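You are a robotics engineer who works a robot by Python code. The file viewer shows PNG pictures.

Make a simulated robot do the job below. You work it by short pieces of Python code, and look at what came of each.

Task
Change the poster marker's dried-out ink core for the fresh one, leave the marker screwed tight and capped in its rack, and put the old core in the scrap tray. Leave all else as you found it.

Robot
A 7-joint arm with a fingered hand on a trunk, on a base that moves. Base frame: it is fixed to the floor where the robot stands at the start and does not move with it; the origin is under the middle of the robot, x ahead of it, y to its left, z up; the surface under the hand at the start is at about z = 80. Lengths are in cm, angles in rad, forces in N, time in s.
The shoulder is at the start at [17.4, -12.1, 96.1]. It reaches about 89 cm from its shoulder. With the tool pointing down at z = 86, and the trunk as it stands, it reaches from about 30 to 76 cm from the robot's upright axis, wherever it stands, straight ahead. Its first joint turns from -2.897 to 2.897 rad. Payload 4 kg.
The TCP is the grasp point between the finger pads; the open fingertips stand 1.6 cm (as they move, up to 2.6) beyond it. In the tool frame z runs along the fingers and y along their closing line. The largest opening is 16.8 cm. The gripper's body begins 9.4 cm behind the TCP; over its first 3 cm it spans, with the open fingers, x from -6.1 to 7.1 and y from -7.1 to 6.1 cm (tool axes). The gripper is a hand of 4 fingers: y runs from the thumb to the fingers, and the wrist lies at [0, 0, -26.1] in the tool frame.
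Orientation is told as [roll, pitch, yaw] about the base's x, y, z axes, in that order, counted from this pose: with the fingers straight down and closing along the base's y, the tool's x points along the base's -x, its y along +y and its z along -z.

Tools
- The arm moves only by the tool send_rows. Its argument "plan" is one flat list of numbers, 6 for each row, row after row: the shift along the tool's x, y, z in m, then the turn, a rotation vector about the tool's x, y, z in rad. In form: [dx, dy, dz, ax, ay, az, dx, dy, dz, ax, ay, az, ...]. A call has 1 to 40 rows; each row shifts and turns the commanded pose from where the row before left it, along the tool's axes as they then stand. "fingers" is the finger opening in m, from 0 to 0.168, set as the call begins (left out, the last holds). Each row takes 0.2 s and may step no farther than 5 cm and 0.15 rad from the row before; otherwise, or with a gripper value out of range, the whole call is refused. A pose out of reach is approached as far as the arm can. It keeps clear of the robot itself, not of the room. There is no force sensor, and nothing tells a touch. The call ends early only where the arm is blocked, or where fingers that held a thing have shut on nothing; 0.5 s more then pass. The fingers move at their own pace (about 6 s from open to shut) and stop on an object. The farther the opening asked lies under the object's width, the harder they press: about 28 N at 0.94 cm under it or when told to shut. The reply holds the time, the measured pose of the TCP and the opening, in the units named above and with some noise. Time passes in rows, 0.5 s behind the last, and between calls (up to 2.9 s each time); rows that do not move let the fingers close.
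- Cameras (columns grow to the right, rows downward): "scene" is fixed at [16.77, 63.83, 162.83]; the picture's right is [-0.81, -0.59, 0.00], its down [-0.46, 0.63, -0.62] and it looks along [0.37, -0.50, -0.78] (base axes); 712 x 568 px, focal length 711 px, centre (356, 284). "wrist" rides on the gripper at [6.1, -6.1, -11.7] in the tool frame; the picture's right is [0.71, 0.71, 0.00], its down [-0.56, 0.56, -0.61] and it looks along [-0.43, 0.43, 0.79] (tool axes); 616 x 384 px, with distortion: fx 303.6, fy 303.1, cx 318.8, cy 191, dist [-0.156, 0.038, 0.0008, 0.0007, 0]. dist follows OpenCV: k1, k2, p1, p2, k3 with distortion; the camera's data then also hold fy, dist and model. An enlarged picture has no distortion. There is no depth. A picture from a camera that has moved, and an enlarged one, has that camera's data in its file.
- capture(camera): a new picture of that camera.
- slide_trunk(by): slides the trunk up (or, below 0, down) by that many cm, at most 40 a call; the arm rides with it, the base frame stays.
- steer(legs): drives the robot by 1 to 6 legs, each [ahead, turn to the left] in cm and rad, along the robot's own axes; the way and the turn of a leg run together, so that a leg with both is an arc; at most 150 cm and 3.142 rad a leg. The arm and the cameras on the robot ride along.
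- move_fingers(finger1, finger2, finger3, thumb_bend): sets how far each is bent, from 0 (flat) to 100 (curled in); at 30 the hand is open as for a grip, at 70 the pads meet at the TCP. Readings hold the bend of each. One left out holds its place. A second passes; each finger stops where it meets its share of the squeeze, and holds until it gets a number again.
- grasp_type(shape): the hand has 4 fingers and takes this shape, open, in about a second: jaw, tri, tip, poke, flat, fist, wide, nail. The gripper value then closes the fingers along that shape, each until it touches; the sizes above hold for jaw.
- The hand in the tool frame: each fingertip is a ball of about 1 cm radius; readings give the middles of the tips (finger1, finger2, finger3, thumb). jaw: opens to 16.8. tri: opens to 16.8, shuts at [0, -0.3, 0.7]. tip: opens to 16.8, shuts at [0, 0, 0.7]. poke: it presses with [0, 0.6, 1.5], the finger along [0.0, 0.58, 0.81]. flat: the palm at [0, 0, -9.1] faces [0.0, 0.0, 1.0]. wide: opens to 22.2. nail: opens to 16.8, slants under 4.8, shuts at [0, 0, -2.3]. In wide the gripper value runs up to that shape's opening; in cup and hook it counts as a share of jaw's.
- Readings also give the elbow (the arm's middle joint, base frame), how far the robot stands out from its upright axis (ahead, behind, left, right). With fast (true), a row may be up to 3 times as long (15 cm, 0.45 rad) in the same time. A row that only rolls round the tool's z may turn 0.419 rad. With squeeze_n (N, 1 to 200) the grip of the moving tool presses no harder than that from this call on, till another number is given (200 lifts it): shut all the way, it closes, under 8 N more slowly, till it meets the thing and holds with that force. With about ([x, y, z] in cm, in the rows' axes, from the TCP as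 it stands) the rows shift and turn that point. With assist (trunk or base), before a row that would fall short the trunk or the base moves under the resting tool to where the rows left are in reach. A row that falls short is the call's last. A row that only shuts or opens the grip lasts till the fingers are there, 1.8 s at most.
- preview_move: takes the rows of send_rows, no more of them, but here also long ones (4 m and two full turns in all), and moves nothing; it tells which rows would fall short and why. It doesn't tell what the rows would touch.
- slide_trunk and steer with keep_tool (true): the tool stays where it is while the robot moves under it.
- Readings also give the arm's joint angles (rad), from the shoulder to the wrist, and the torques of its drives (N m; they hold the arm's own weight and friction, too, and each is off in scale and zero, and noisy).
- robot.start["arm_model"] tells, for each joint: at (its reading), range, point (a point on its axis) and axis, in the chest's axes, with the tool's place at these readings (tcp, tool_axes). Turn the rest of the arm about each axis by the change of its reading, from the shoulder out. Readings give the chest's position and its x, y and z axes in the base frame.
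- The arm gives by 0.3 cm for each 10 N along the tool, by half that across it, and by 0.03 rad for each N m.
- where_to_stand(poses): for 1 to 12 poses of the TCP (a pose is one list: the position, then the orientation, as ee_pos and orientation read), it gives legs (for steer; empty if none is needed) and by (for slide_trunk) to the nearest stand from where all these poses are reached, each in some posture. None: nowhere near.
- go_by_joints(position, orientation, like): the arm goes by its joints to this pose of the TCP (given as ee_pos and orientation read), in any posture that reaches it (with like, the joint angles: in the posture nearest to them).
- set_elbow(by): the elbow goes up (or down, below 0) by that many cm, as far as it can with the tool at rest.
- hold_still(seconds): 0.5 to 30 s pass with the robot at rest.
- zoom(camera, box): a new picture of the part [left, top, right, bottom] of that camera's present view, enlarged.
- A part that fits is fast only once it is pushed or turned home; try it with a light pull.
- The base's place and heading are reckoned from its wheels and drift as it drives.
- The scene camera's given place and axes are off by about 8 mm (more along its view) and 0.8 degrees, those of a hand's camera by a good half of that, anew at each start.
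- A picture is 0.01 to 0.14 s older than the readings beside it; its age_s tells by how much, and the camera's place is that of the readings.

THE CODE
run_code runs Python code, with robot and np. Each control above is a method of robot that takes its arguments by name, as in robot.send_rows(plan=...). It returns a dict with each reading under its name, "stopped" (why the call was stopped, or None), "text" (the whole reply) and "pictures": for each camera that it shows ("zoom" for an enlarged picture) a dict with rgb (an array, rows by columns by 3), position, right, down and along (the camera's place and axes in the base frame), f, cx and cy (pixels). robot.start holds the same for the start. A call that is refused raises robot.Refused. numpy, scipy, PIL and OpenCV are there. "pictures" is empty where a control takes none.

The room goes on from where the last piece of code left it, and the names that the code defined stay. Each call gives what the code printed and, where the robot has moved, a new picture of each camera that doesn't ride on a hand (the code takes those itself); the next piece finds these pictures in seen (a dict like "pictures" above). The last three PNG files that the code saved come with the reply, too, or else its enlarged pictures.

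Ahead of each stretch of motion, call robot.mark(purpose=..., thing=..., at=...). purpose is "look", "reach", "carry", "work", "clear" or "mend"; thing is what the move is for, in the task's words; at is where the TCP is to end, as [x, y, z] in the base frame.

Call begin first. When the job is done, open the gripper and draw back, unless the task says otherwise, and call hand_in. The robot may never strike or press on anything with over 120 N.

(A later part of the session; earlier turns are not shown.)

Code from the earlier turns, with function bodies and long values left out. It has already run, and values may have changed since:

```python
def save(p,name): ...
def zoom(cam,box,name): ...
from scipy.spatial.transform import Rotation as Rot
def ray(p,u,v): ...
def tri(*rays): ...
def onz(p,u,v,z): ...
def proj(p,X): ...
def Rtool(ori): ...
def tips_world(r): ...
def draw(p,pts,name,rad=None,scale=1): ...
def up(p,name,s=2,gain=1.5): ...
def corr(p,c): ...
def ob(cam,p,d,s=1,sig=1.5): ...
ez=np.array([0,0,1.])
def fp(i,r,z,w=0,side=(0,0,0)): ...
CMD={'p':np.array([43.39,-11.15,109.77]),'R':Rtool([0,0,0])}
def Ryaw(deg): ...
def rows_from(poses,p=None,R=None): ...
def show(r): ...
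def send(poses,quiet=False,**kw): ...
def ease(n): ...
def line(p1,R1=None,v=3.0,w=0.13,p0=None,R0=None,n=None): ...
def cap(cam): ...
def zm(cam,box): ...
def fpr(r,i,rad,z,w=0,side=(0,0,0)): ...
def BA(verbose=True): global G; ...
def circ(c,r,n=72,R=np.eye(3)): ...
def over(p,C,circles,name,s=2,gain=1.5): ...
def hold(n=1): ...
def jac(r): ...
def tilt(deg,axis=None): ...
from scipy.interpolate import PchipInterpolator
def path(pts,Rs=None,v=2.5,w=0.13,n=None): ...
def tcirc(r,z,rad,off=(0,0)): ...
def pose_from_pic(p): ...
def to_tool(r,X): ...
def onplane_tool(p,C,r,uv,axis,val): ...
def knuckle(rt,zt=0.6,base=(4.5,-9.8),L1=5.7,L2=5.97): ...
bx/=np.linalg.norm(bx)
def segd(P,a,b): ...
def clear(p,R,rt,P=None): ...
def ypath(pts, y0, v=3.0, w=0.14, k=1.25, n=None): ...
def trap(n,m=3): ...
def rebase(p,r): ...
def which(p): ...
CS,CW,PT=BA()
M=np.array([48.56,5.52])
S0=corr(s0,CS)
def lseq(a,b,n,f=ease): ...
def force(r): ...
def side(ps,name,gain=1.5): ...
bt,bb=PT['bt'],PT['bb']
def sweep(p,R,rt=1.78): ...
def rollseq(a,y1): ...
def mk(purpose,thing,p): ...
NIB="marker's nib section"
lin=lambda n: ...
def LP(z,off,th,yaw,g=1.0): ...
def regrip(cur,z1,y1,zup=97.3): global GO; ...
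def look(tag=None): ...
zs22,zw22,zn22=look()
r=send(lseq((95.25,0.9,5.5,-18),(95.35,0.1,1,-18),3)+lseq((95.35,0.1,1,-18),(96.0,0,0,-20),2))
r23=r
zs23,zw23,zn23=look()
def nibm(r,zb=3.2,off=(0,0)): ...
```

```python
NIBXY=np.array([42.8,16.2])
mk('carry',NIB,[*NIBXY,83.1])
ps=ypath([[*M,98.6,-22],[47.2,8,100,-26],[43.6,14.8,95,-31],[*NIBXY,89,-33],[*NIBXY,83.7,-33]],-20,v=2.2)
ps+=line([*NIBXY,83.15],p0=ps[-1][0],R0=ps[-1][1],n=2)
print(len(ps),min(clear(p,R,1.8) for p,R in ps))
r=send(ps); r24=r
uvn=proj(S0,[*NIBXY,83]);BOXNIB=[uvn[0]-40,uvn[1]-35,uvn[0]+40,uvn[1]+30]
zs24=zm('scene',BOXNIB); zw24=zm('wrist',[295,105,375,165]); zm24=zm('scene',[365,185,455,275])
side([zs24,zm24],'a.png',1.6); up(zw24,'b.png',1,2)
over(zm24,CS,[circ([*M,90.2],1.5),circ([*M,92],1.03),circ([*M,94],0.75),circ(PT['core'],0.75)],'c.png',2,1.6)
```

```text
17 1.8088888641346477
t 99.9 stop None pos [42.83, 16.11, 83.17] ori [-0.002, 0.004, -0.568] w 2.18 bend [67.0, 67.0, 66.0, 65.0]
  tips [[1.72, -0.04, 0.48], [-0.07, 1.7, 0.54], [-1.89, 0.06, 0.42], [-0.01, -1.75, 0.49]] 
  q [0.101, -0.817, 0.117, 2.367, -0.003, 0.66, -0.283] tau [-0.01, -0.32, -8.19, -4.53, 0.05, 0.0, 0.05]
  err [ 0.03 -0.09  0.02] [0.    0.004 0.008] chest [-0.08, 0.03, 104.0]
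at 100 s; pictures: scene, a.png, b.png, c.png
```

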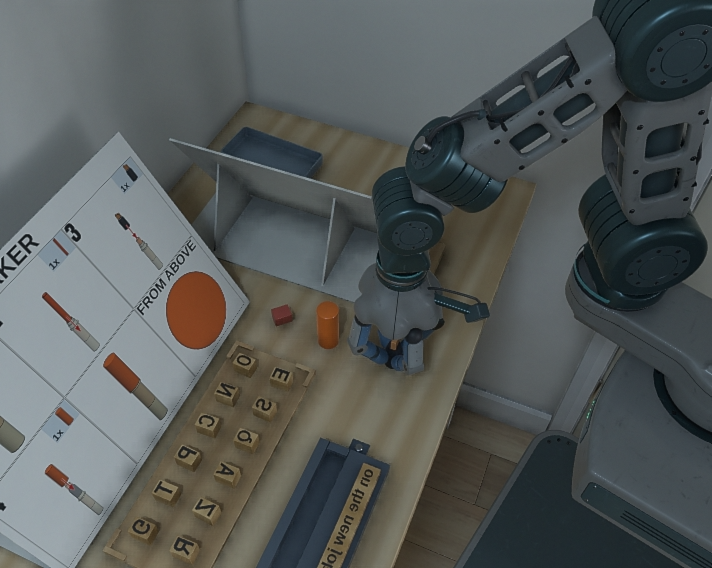

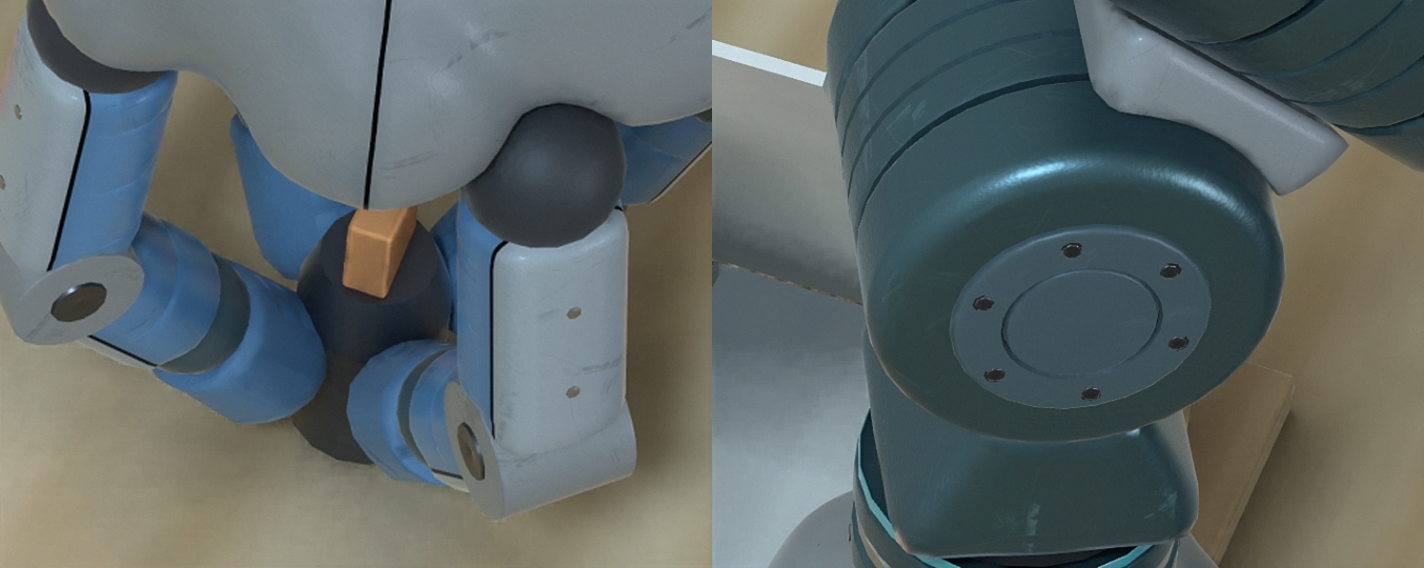

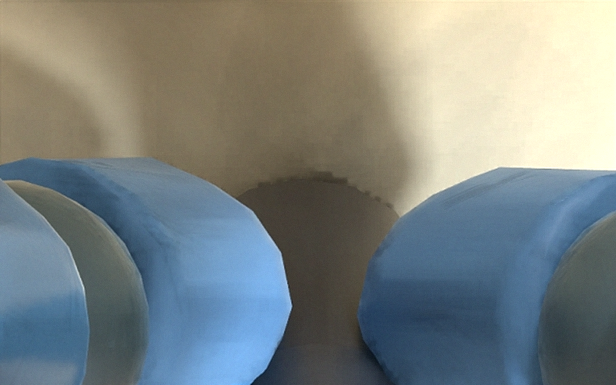

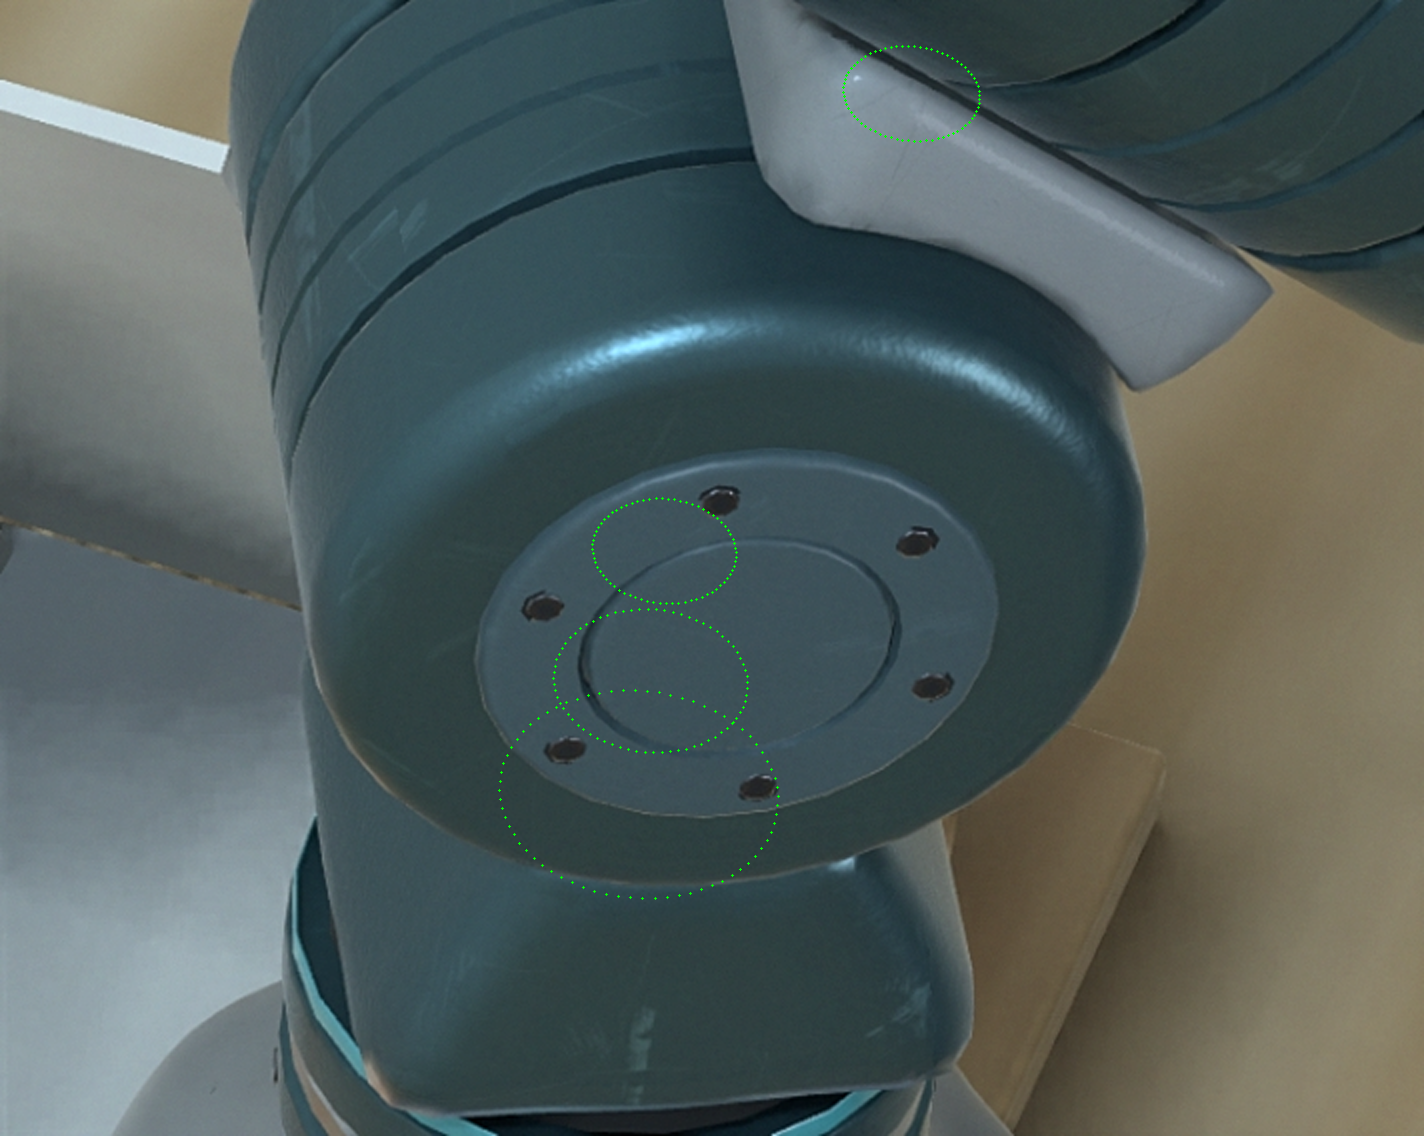

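```python
mk('clear',NIB,[*NIBXY,83.07])
r=send(line(CMD['p']+[0,0,-0.08],n=1)+hold(2),fingers=0.038)
zs25=zm('scene',BOXNIB)
OLD='old core'
mk('reach',OLD,[*M,97.5])
ps=ypath([[*NIBXY,89,-33],[43.6,14.8,95,-33],[47,8.5,98.3,-30],[*M,97.5,-28]],-33,v=2.6)
print(len(ps),min(clear(p,R,2.9) for p,R in ps))
r=send(ps); r26=r
zs26=zm('scene',[365,185,455,275]); zw26=rebase(zm('wrist',[260,70,420,230]),r); zsn=zm('scene',BOXNIB)
cs=[circ([*M,90.2],1.5),circ([*M,92],1.03),circ([*M,94],0.75),circ(PT['core'],0.75)]
over(zs26,CS,cs,'a.png',2,1.6); over(zw26,CW,cs,'b.png',2,1.6); over(zsn,CS,[circ([*NIBXY,80],1.18),circ([*NIBXY,84.1],0.85)],'c.png',1,1.8)
```

```text
t 101.3 stop None pos [42.82, 16.12, 83.17] ori [0.0, 0.004, -0.568] w 3.82 bend [61.0, 61.0, 61.0, 61.0]
  tips [[2.83, 0.01, 0.68], [-0.05, 2.92, 0.7], [-2.9, 0.07, 0.66], [0.04, -2.82, 0.63]] 
  q [0.101, -0.817, 0.117, 2.367, -0.003, 0.66, -0.283] tau [-0.25, -0.06, -7.9, -5.2, -0.04, 0.05, 0.03]
  err [ 0.02 -0.08  0.02] [0.002 0.003 0.008] chest [-0.09, 0.03, 104.0]
12 1.9281266375641366
t 104.2 stop None pos [48.55, 5.41, 97.39] ori [0.001, -0.001, -0.488] w 3.79 bend [61.0, 61.0, 61.0, 61.0]
  tips [[2.83, 0.01, 0.68], [-0.05, 2.92, 0.7], [-2.9, 0.07, 0.66], [0.04, -2.82, 0.63]] 
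  q [0.36, -0.754, -0.089, 2.026, 0.0, 1.203, -0.689] tau [-0.94, -0.72, -7.04, -6.76, 0.07, 0.01, 0.01]
  err [-0.01 -0.11 -0.11] [ 0.    -0.001  0.001] chest [-0.09, 0.02, 103.98]
at 104 s; pictures: scene, a.png, b.png, c.png
```

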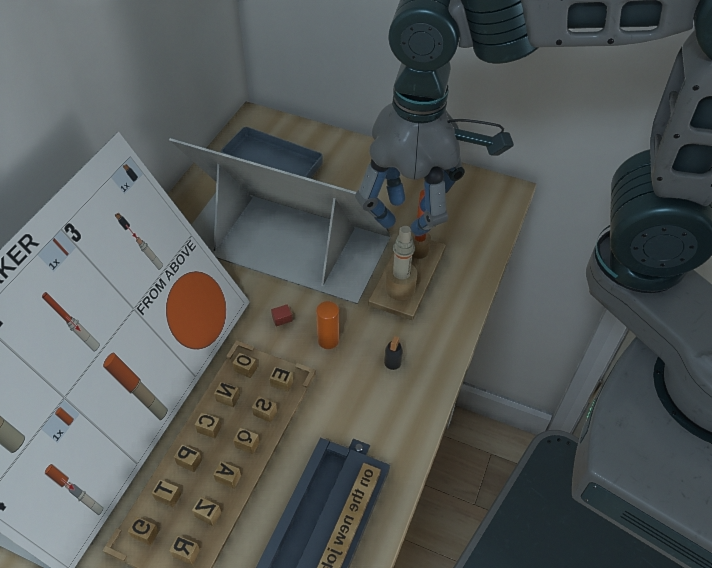

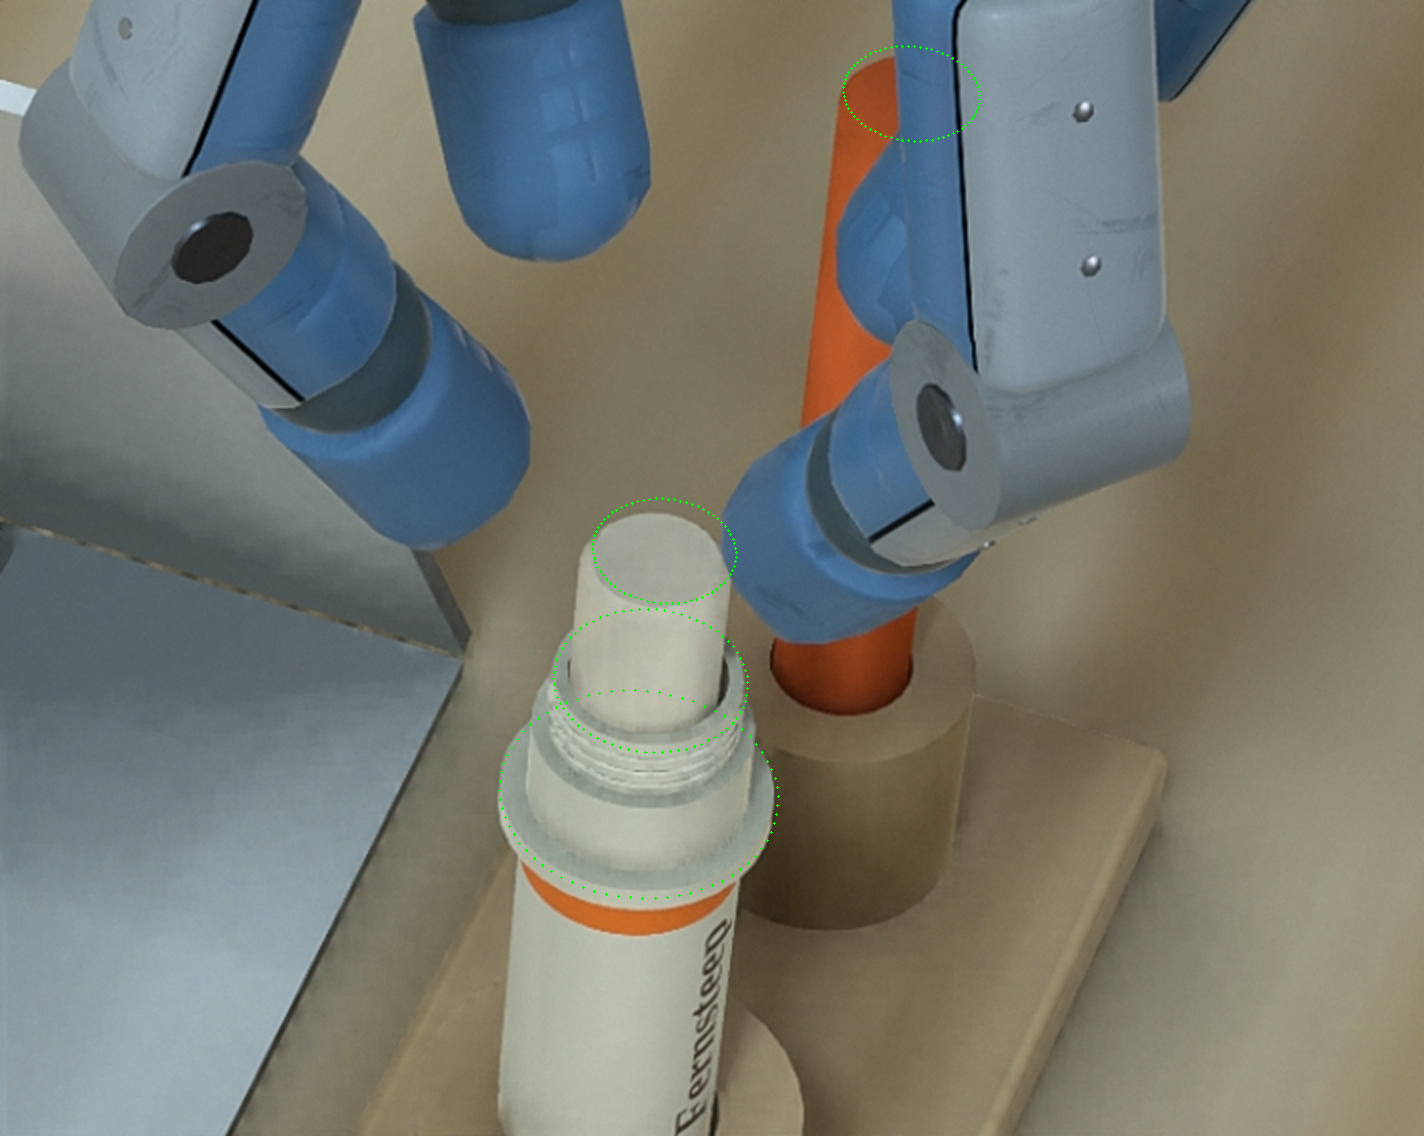

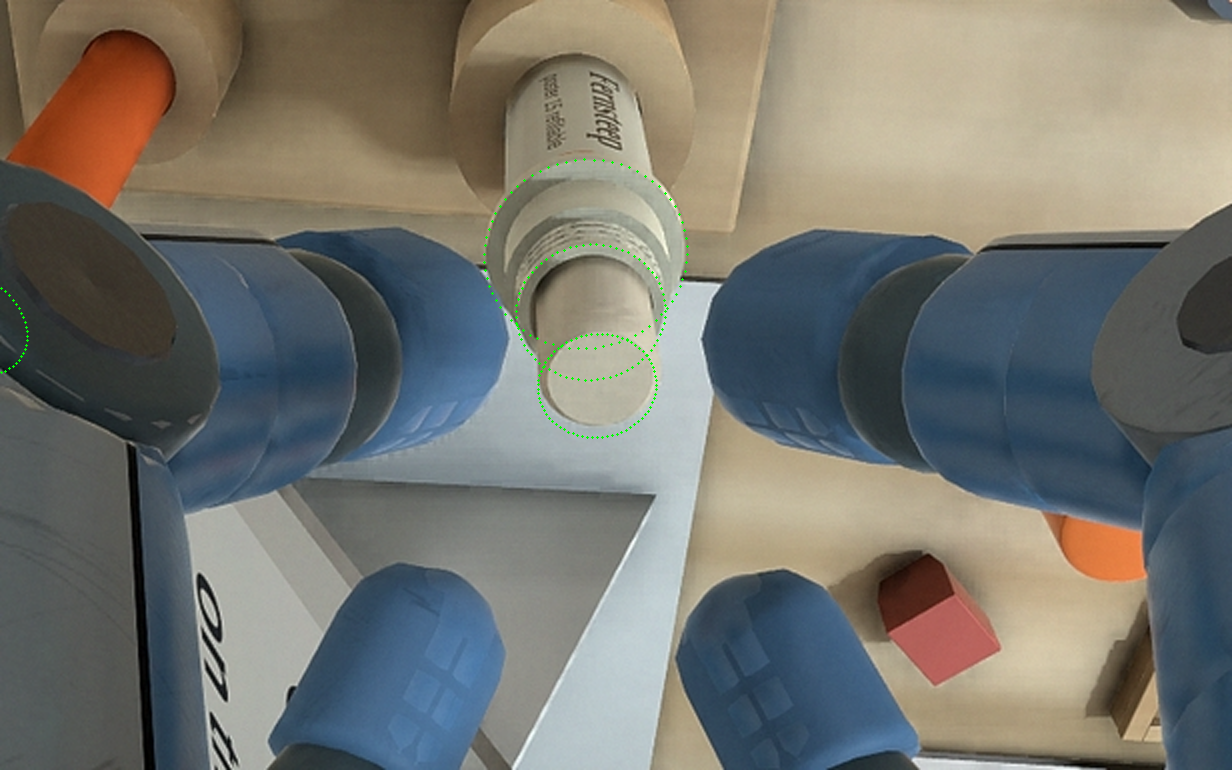

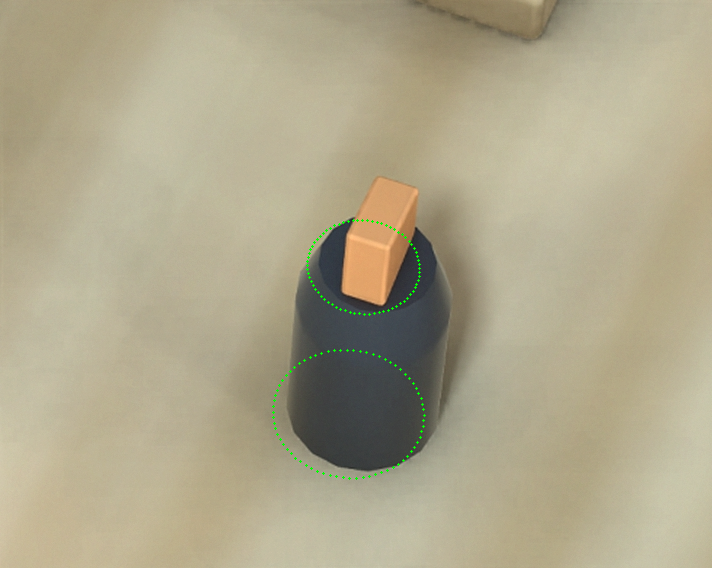

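```python
oc,e=tri(ray(corr(zs26,CS),655/2,558/2),ray(corr(zw26,CW),600/2,379/2));print(oc,e)
mk('reach',OLD,[oc[0],oc[1],93.8])
r=send(line([oc[0],oc[1]+0.04,93.82],Ryaw(-30),n=4),fingers=0.028,quiet=True)
r=send(hold(1),fingers=0.0,squeeze_n=9); r27=r
zs27,zw27,zn27=look()
mk('work',OLD,[oc[0],oc[1],96])
r=send(line(CMD['p']+[0,0,2.2],n=4))
zs28,zw28,zn28=look()
side([zs27,zs28],'a.png');side([zw27,zw28],'b.png')
```

```text
[48.585  5.56  93.845] [0.05593409062085641, 0.05593409062083303]
t 107.1 stop None pos [48.64, 5.53, 93.77] ori [0.001, 0.0, -0.519] w 1.24 bend [67.0, 67.0, 68.0, 67.0]
  tips [[1.53, -0.04, 0.65], [0.07, 1.53, 0.69], [-1.43, -0.07, 0.64], [-0.03, -1.54, 0.56]] 
  q [0.36, -0.757, -0.045, 2.115, 0.002, 1.072, -0.656] tau [-0.15, 0.0, -7.4, -6.67, -0.02, 0.11, 0.03]
  err [ 0.055 -0.07  -0.05 ] [ 0.001 -0.     0.005] chest [-0.09, 0.03, 103.98]
t 108.3 stop None pos [48.54, 5.51, 96.07] ori [0.001, 0.0, -0.519] w 1.3 bend [67.0, 67.0, 68.0, 67.0]
  tips [[1.53, -0.04, 0.65], [0.07, 1.53, 0.69], [-1.43, -0.07, 0.64], [0.03, -1.39, 0.54]] 
  q [0.353, -0.75, -0.075, 2.066, 0.003, 1.15, -0.658] tau [-0.36, -0.23, -7.35, -7.03, 0.04, 0.1, 0.07]
  err [-0.045 -0.09   0.05 ] [ 0.001 -0.     0.005] chest [-0.09, 0.02, 103.98]
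at 108 s; pictures: scene, a.png, b.png
```

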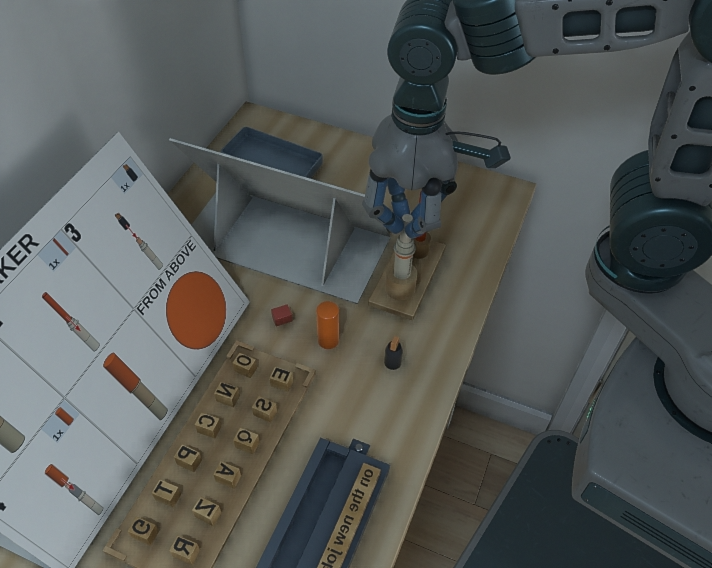

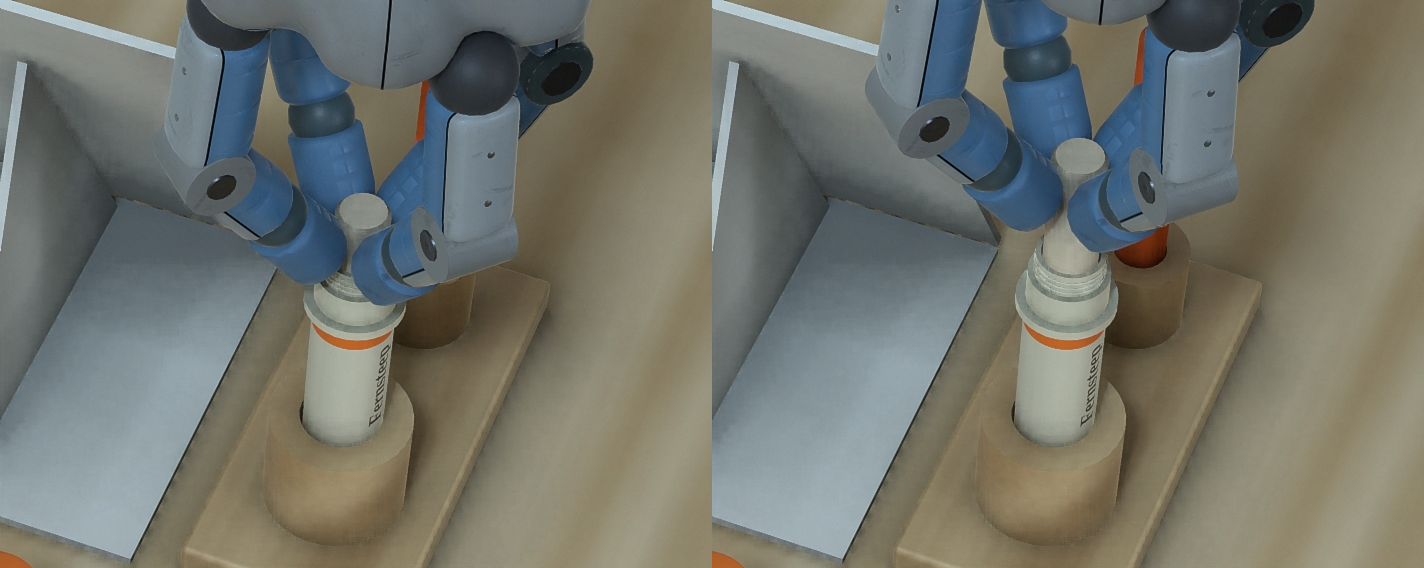

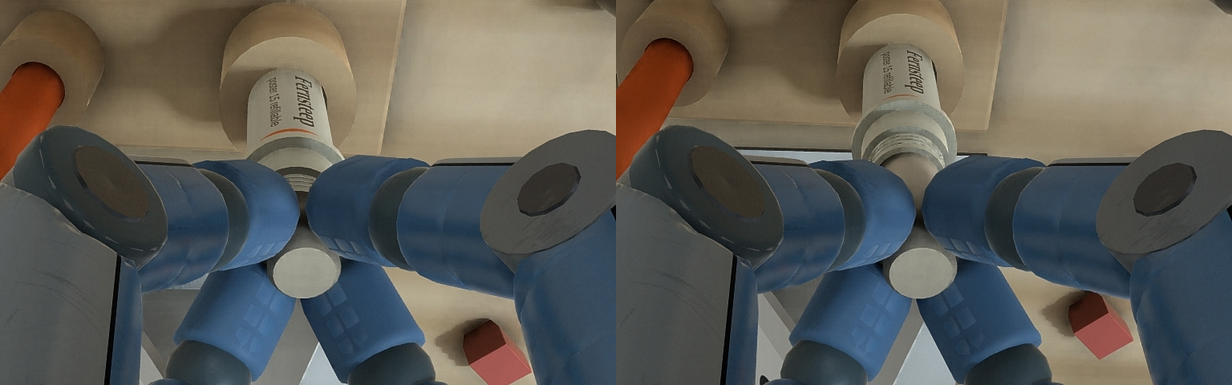

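```python
mk('carry',OLD,[oc[0],oc[1],107])
r=send(line([*CMD['p'][:2],107.0],v=1.8)); r29=r
zs29=zm('scene',[345,140,485,280]); w29=rebase(cap('wrist'),r); zt29=zm('scene',[215,115,335,195])
over(zs29,CS,[tcirc(r,-0.05,0.75),tcirc(r,12.2,0.8),circ([*M,92.05],1.03)],'a.png',2); up(w29,'b.png',2,1.2); up(zt29,'c.png',2,1.8)
```

```text
t 110.8 stop None pos [48.41, 5.72, 106.93] ori [0.001, 0.002, -0.519] w 1.27 bend [67.0, 67.0, 68.0, 67.0]
  tips [[1.53, -0.04, 0.65], [0.07, 1.53, 0.69], [-1.43, -0.07, 0.64], [0.03, -1.39, 0.54]] 
  q [0.311, -0.7, -0.138, 1.749, 0.03, 1.531, -0.693] tau [-0.23, -0.4, -6.57, -6.86, 0.06, 0.05, 0.0]
  err [-0.175  0.12  -0.07 ] [0.002 0.001 0.005] chest [-0.09, 0.02, 103.98]
at 111 s; pictures: scene, a.png, b.png, c.png
```

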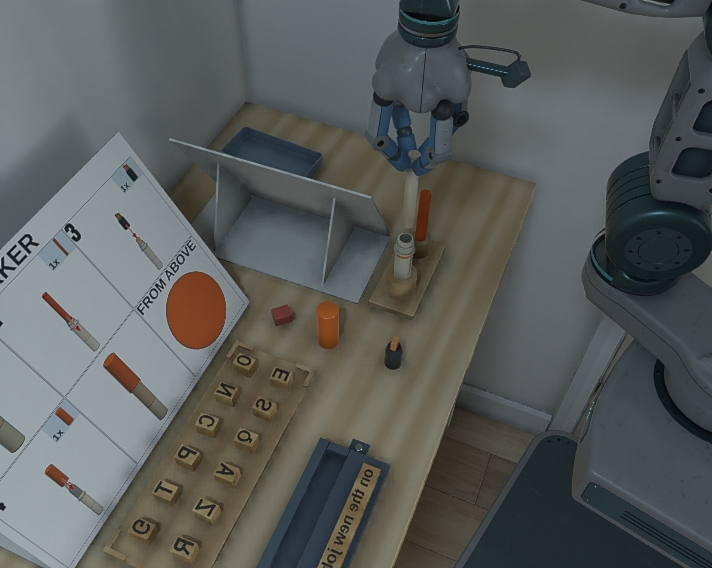

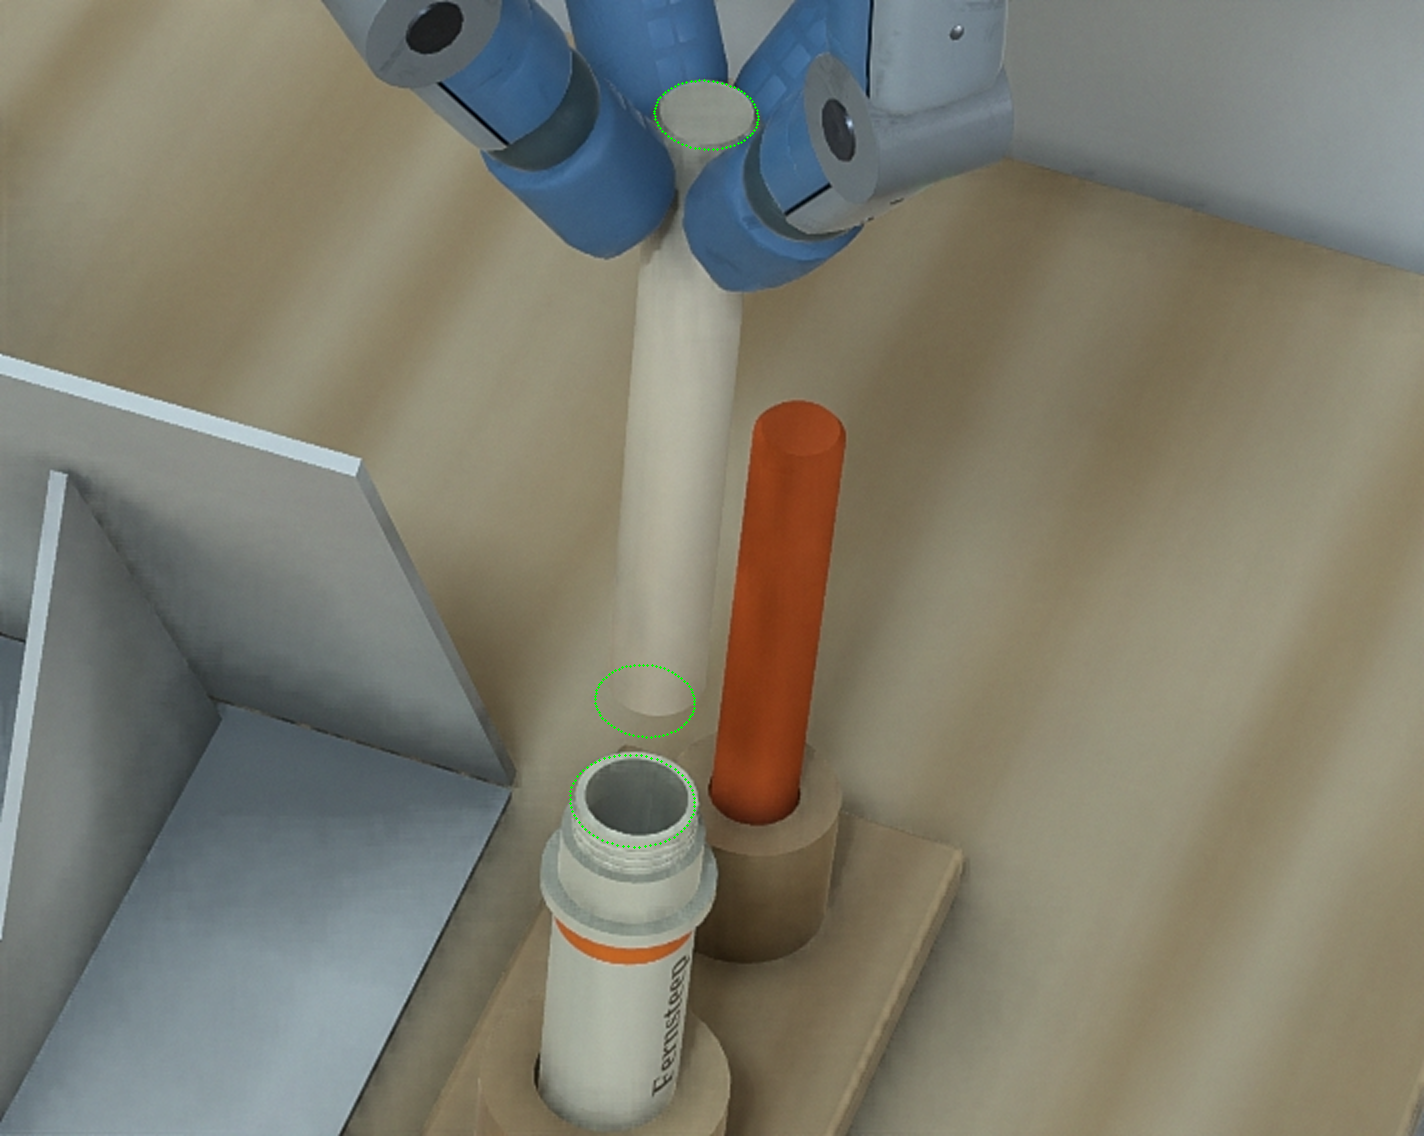

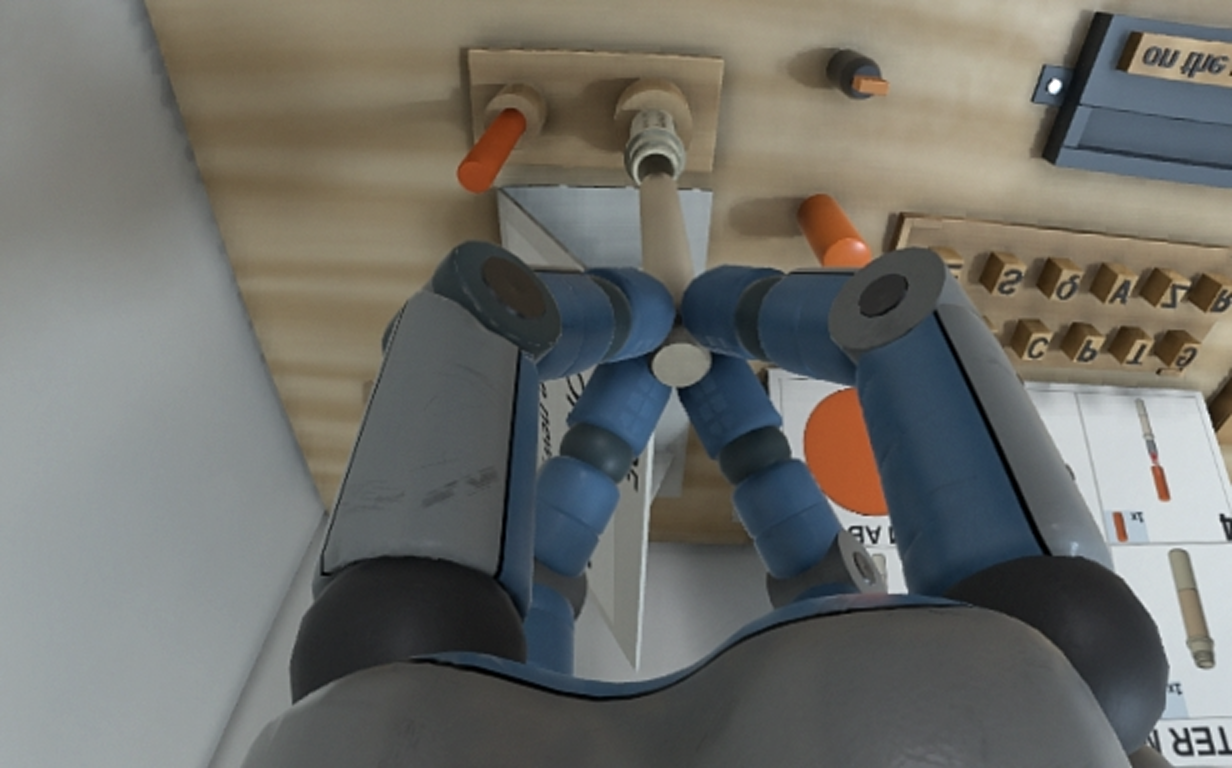

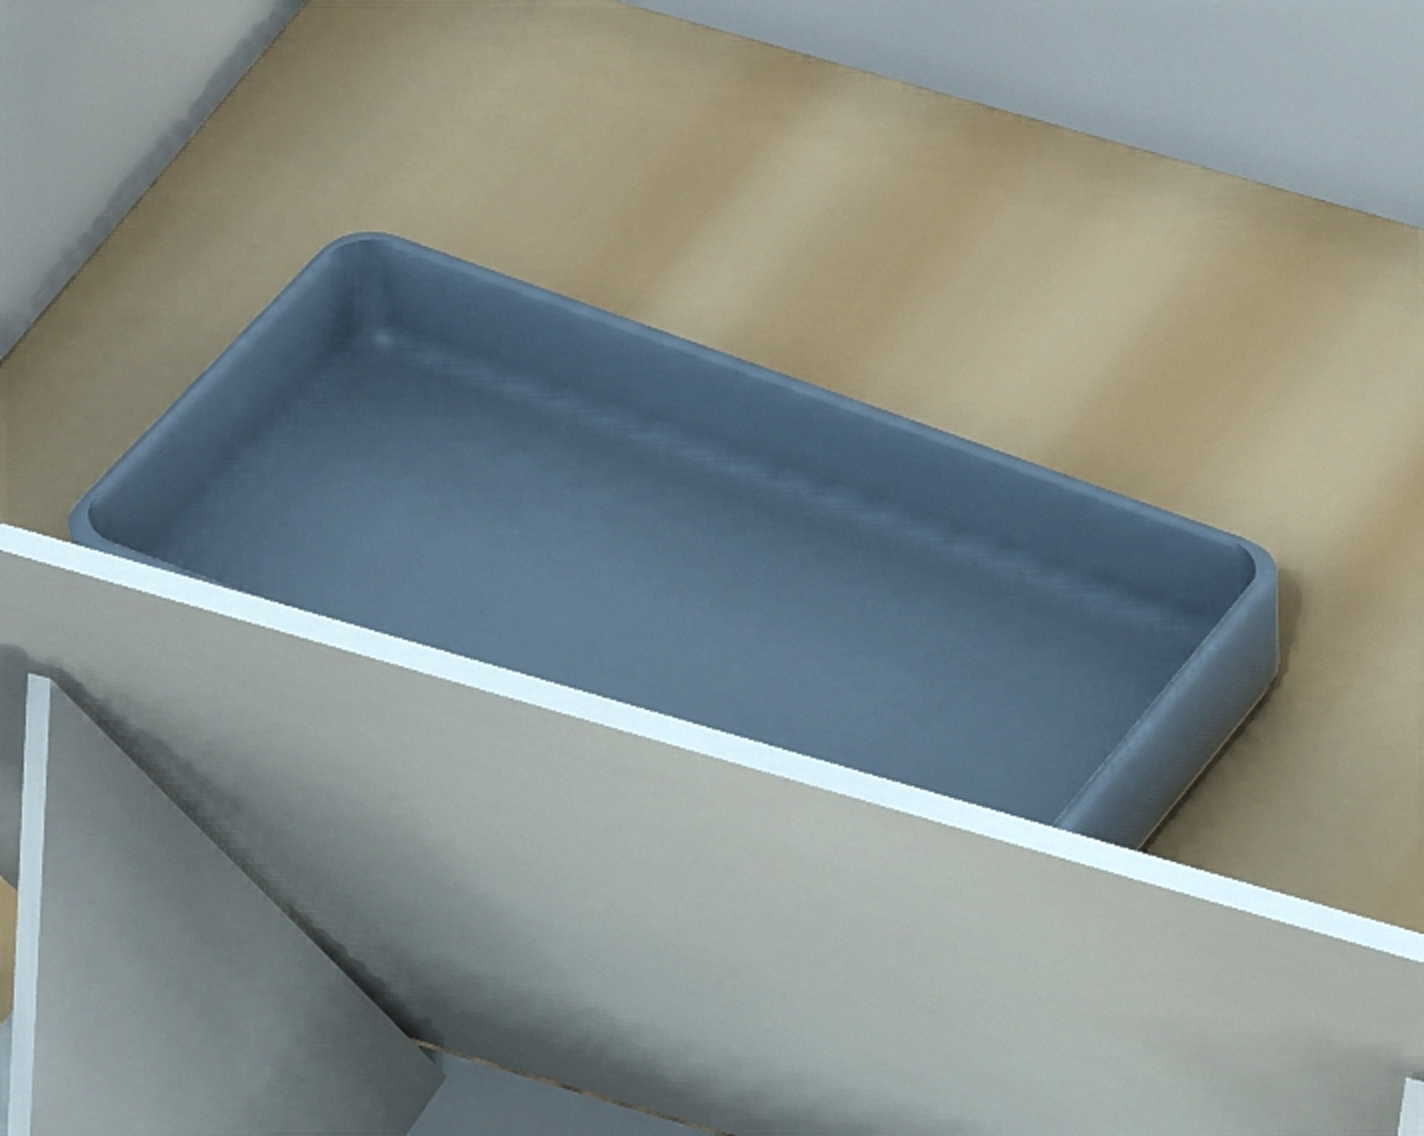

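```python
ZT=corr(zt29,CS)
for h in (82.0,82.3,82.6):
    A_,B_,C_=[onz(ZT,u_/2,v_/2,h) for u_,v_ in [(352,222),(1285,552),(60,520)]]
    print(h,A_,B_,C_,np.linalg.norm(A_-B_),np.linalg.norm(A_-C_),np.degrees(np.arctan2(*(A_-B_)[1::-1])),(B_+C_)/2,onz(ZT,1180/2,690/2,h),onz(ZT,1200/2,778/2,80.1))
print('cam outer',[to_tool(r29,onz(S0,531,70,z)) for z in (118.5,119.5,120.5)])
SURF=np.array([bt+(bb-bt)*t+bx*s for t in np.linspace(0,1,25) for s in np.linspace(0,30,35)])
def cylpts(xy,r_,z0_,z1_): return np.vstack([circ([xy[0],xy[1],z],r_,12) for z in np.arange(z1_,z0_,-0.7)])
FRESH=cylpts(PT['core'],0.8,81,93.5);BARREL=cylpts(M,1.5,81,92.1)
wd=np.array([96.75-43.26,-15.5+27.47,0]);wd/=np.linalg.norm(wd)
WALL=np.array([[43.26,-27.47,z]+wd*s for z in np.arange(80,130,1.5) for s in np.arange(-10,55,1.5)])
A_,B_,C_=[onz(ZT,u_/2,v_/2,82.3) for u_,v_ in [(352,222),(1285,552),(60,520)]];D_=B_+C_-A_;TC=(B_+C_)/2
RIM=np.array([a+(b-a)*t for a,b in [(A_,B_),(B_,D_),(D_,C_),(C_,A_)] for t in np.linspace(0,1,30)])
def clear_all(p,R,rt,P,core=0):
    Q=(P-p)@R
    m=[clear(p,R,rt,P),segd(Q,-ez*13,-ez*14.0).min()-7.2,np.linalg.norm(Q-[6.4,-7.4,-13],axis=1).min()-2.6,segd(Q,-ez*25,-ez*27).min()-6.5]
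    if core: m.append(segd(Q,ez*0,ez*(core-0.5)).min()-0.9)
    return np.array(m)
def report(ps,rt,core,obs):
    for n,P in obs.items(): print(n,np.min([clear_all(p,R,rt,P,core) for p,R in ps],0))
az=14.0;dv=np.array([np.cos(np.radians(az)),np.sin(np.radians(az)),0]);lv=np.cross([0,0,1.],dv)
def Rp(pitch,yaw): return Rot.from_rotvec(-lv*np.radians(pitch)).as_matrix()@Ryaw(yaw)
def ppath(pts,cur,v=3.0,w=0.14):
    P=np.array([[*CMD['p'],*cur]]+[list(p) for p in pts],float);D=np.diff(P,axis=0)
    seg=np.maximum(np.linalg.norm(D[:,:3],axis=1)/v,np.radians(np.linalg.norm(D[:,3:],axis=1))/w)
    s=np.r_[0,np.cumsum(seg)];f=PchipInterpolator(s,P);n=int(np.ceil(s[-1]))+2
    while True:
        X=f(trap(n)*s[-1]);D=np.diff(np.r_[P[:1],X],axis=0)
        if np.radians(np.linalg.norm(D[:,3:],axis=1)).max()<0.149 and np.linalg.norm(D[:,:3],axis=1).max()<min(4.8,v*1.3): break
        n+=1
    return [(x[:3],Rp(x[3],x[4])) for x in X]
YT=az+90-225;RTR=Rp(68,YT)
far=np.array([*TC[:2],81.3])+5.8*dv-0.7*lv;ptr=far-RTR@ez*12.0;print(TC,far,ptr)
ps=ppath([[48.2,0.5,108.5,2,-37],[53,-7,107,18,-62],[66,-9,97,50,-100],[*(ptr+[0,0,3.0]),68,YT]],(0,-30))
print(len(ps));OBST=dict(board=SURF,fresh=FRESH,barrel=BARREL,wall=WALL,rim=RIM)
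report(ps,1.5,12,OBST);print('final');report([(ptr,RTR)],3.0,12,OBST)
print(robot.preview_move(plan=rows_from(ps+[(ptr,RTR)]))['text'])
```

```text
82.0 [90.566 -8.18  82.   ] [ 75.025 -10.648  82.   ] [89.454 -0.643 82.   ] 15.736286525798219 7.618426282839739 9.022187049358202 [82.239 -5.646 82.   ] [74.42  -7.429 82.   ] [74.4  -7.78 80.1 ]
82.3 [90.292 -7.916 82.3  ] [ 74.808 -10.375  82.3  ] [89.184 -0.408 82.3  ] 15.677509735093668 7.5899706083456016 9.022187049358196 [81.996 -5.391 82.3  ] [74.206 -7.168 82.3  ] [74.4  -7.78 80.1 ]
82.6 [90.017 -7.653 82.6  ] [ 74.591 -10.102  82.6  ] [88.913 -0.172 82.6  ] 15.618732944389132 7.561514933851455 9.022187049358234 [81.752 -5.137 82.6  ] [73.991 -6.907 82.6  ] [74.4  -7.78 80.1 ]
cam outer [array([  4.536, -10.441, -11.571]), array([  5.699,  -9.432, -12.568]), array([  6.861,  -8.424, -13.565])]
[81.996 -5.391 82.3  ] [87.793 -4.667 81.3  ] [76.997 -7.359 85.795]
20
board [ 6.815  7.447  3.267 10.772  4.432]
fresh [8.453 6.725 4.317 5.113 2.352]
barrel [13.581 13.148  8.825 12.451  2.908]
wall [ 6.476  4.727 18.919  5.143 11.326]
rim [ 3.83   7.543 12.893 19.39   2.394]
final
board [4.296 5.948 1.766 9.311 8.676]
fresh [14.494  8.228  8.973  4.255 25.388]
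barrel [18.842 13.885 11.411 11.715 28.825]
wall [ 6.135  4.757 19.122  5.169 11.376]
rim [ 0.145  5.376 10.993 17.669  1.693]
every row is in reach
fingertips at the last pose, as now bent (base frame): [[77.7, -6.1, 86.5], [78.2, -8.2, 86.5], [77.3, -8.3, 84.6], [76.9, -6.4, 84.6]]
at 111 s; pictures: scene
```

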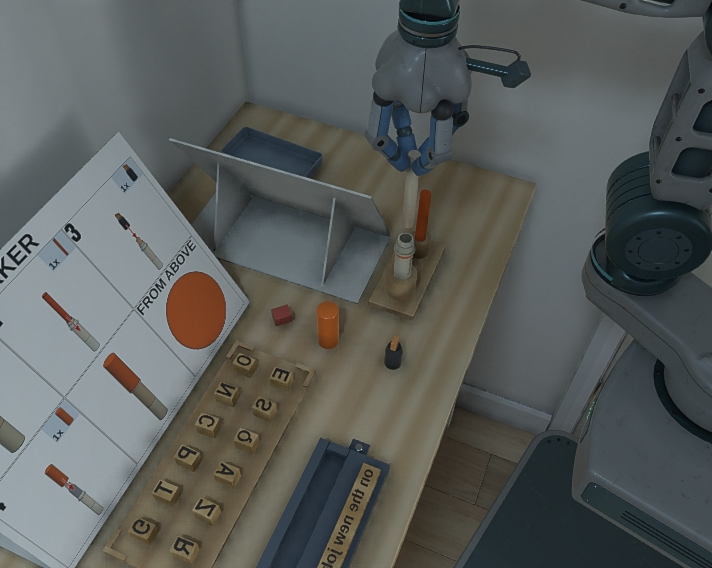

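```python
A_,B_,C_=[onz(ZT,u_/2,v_/2,82.05) for u_,v_ in [(352,222),(1285,552),(60,520)]];D_=B_+C_-A_;TC=(B_+C_)/2
RIM=np.array([a+(b-a)*t for a,b in [(A_,B_),(B_,D_),(D_,C_),(C_,A_)] for t in np.linspace(0,1,30)]);OBST['rim']=RIM
RTR=Rp(66.5,YT);far=np.array([*TC[:2],81.25])+5.8*dv-0.4*lv;ptr=far-RTR@ez*12.0
ps=ppath([[48.2,0.5,108.5,2,-37],[53,-7,107,18,-62],[66,-9,97,50,-100],[*(ptr+[0,0,2.5]),66.5,YT]],(0,-30))
report(ps,1.5,12,OBST);report([(ptr,RTR)],3.0,12,OBST)
mk('carry',OLD,ptr)
r=send(ps,squeeze_n=12); r30=r
w30=rebase(cap('wrist'),r); zt30=zm('scene',[215,75,415,235]); zw30=rebase(zm('wrist',[190,20,450,200]),r)
cs=[RIM,tcirc(r,12,0.8)]
over(zt30,CS,cs,'a.png',2); over(zw30,CW,cs,'b.png',2)
```

```text
board [ 6.719  7.436  3.275 10.793  4.434]
fresh [8.487 6.811 4.464 5.278 2.358]
barrel [13.583 13.245  8.902 12.552  2.91 ]
wall [ 6.495  4.753 18.924  5.187 11.369]
rim [ 3.847  7.624 13.029 19.472  2.247]
board [4.428 6.188 2.043 9.568 8.631]
fresh [14.728  8.49   9.348  4.438 25.612]
barrel [19.    14.054 11.688 11.864 29.009]
wall [ 6.21   4.808 19.18   5.219 11.416]
rim [ 0.695  5.748 11.379 17.964  1.68 ]
t 115.4 stop None pos [77.17, -7.34, 88.44] ori [1.015, 0.703, -1.711] w 1.4 bend [67.0, 67.0, 68.0, 66.0]
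  tips [[1.49, 0.03, 0.61], [0.07, 1.53, 0.69], [-1.43, -0.07, 0.64], [-0.05, -1.46, 0.42]] 
  q [0.66, -0.478, 0.675, 2.005, -0.476, -0.604, 0.319] tau [-1.09, -0.25, -14.18, -5.35, -0.94, -1.18, 0.13]
  err [-0.075 -0.09  -0.095] [-0.002  0.004 -0.002] chest [-0.05, 0.0, 104.07]
at 115 s; pictures: scene, a.png, b.png
```

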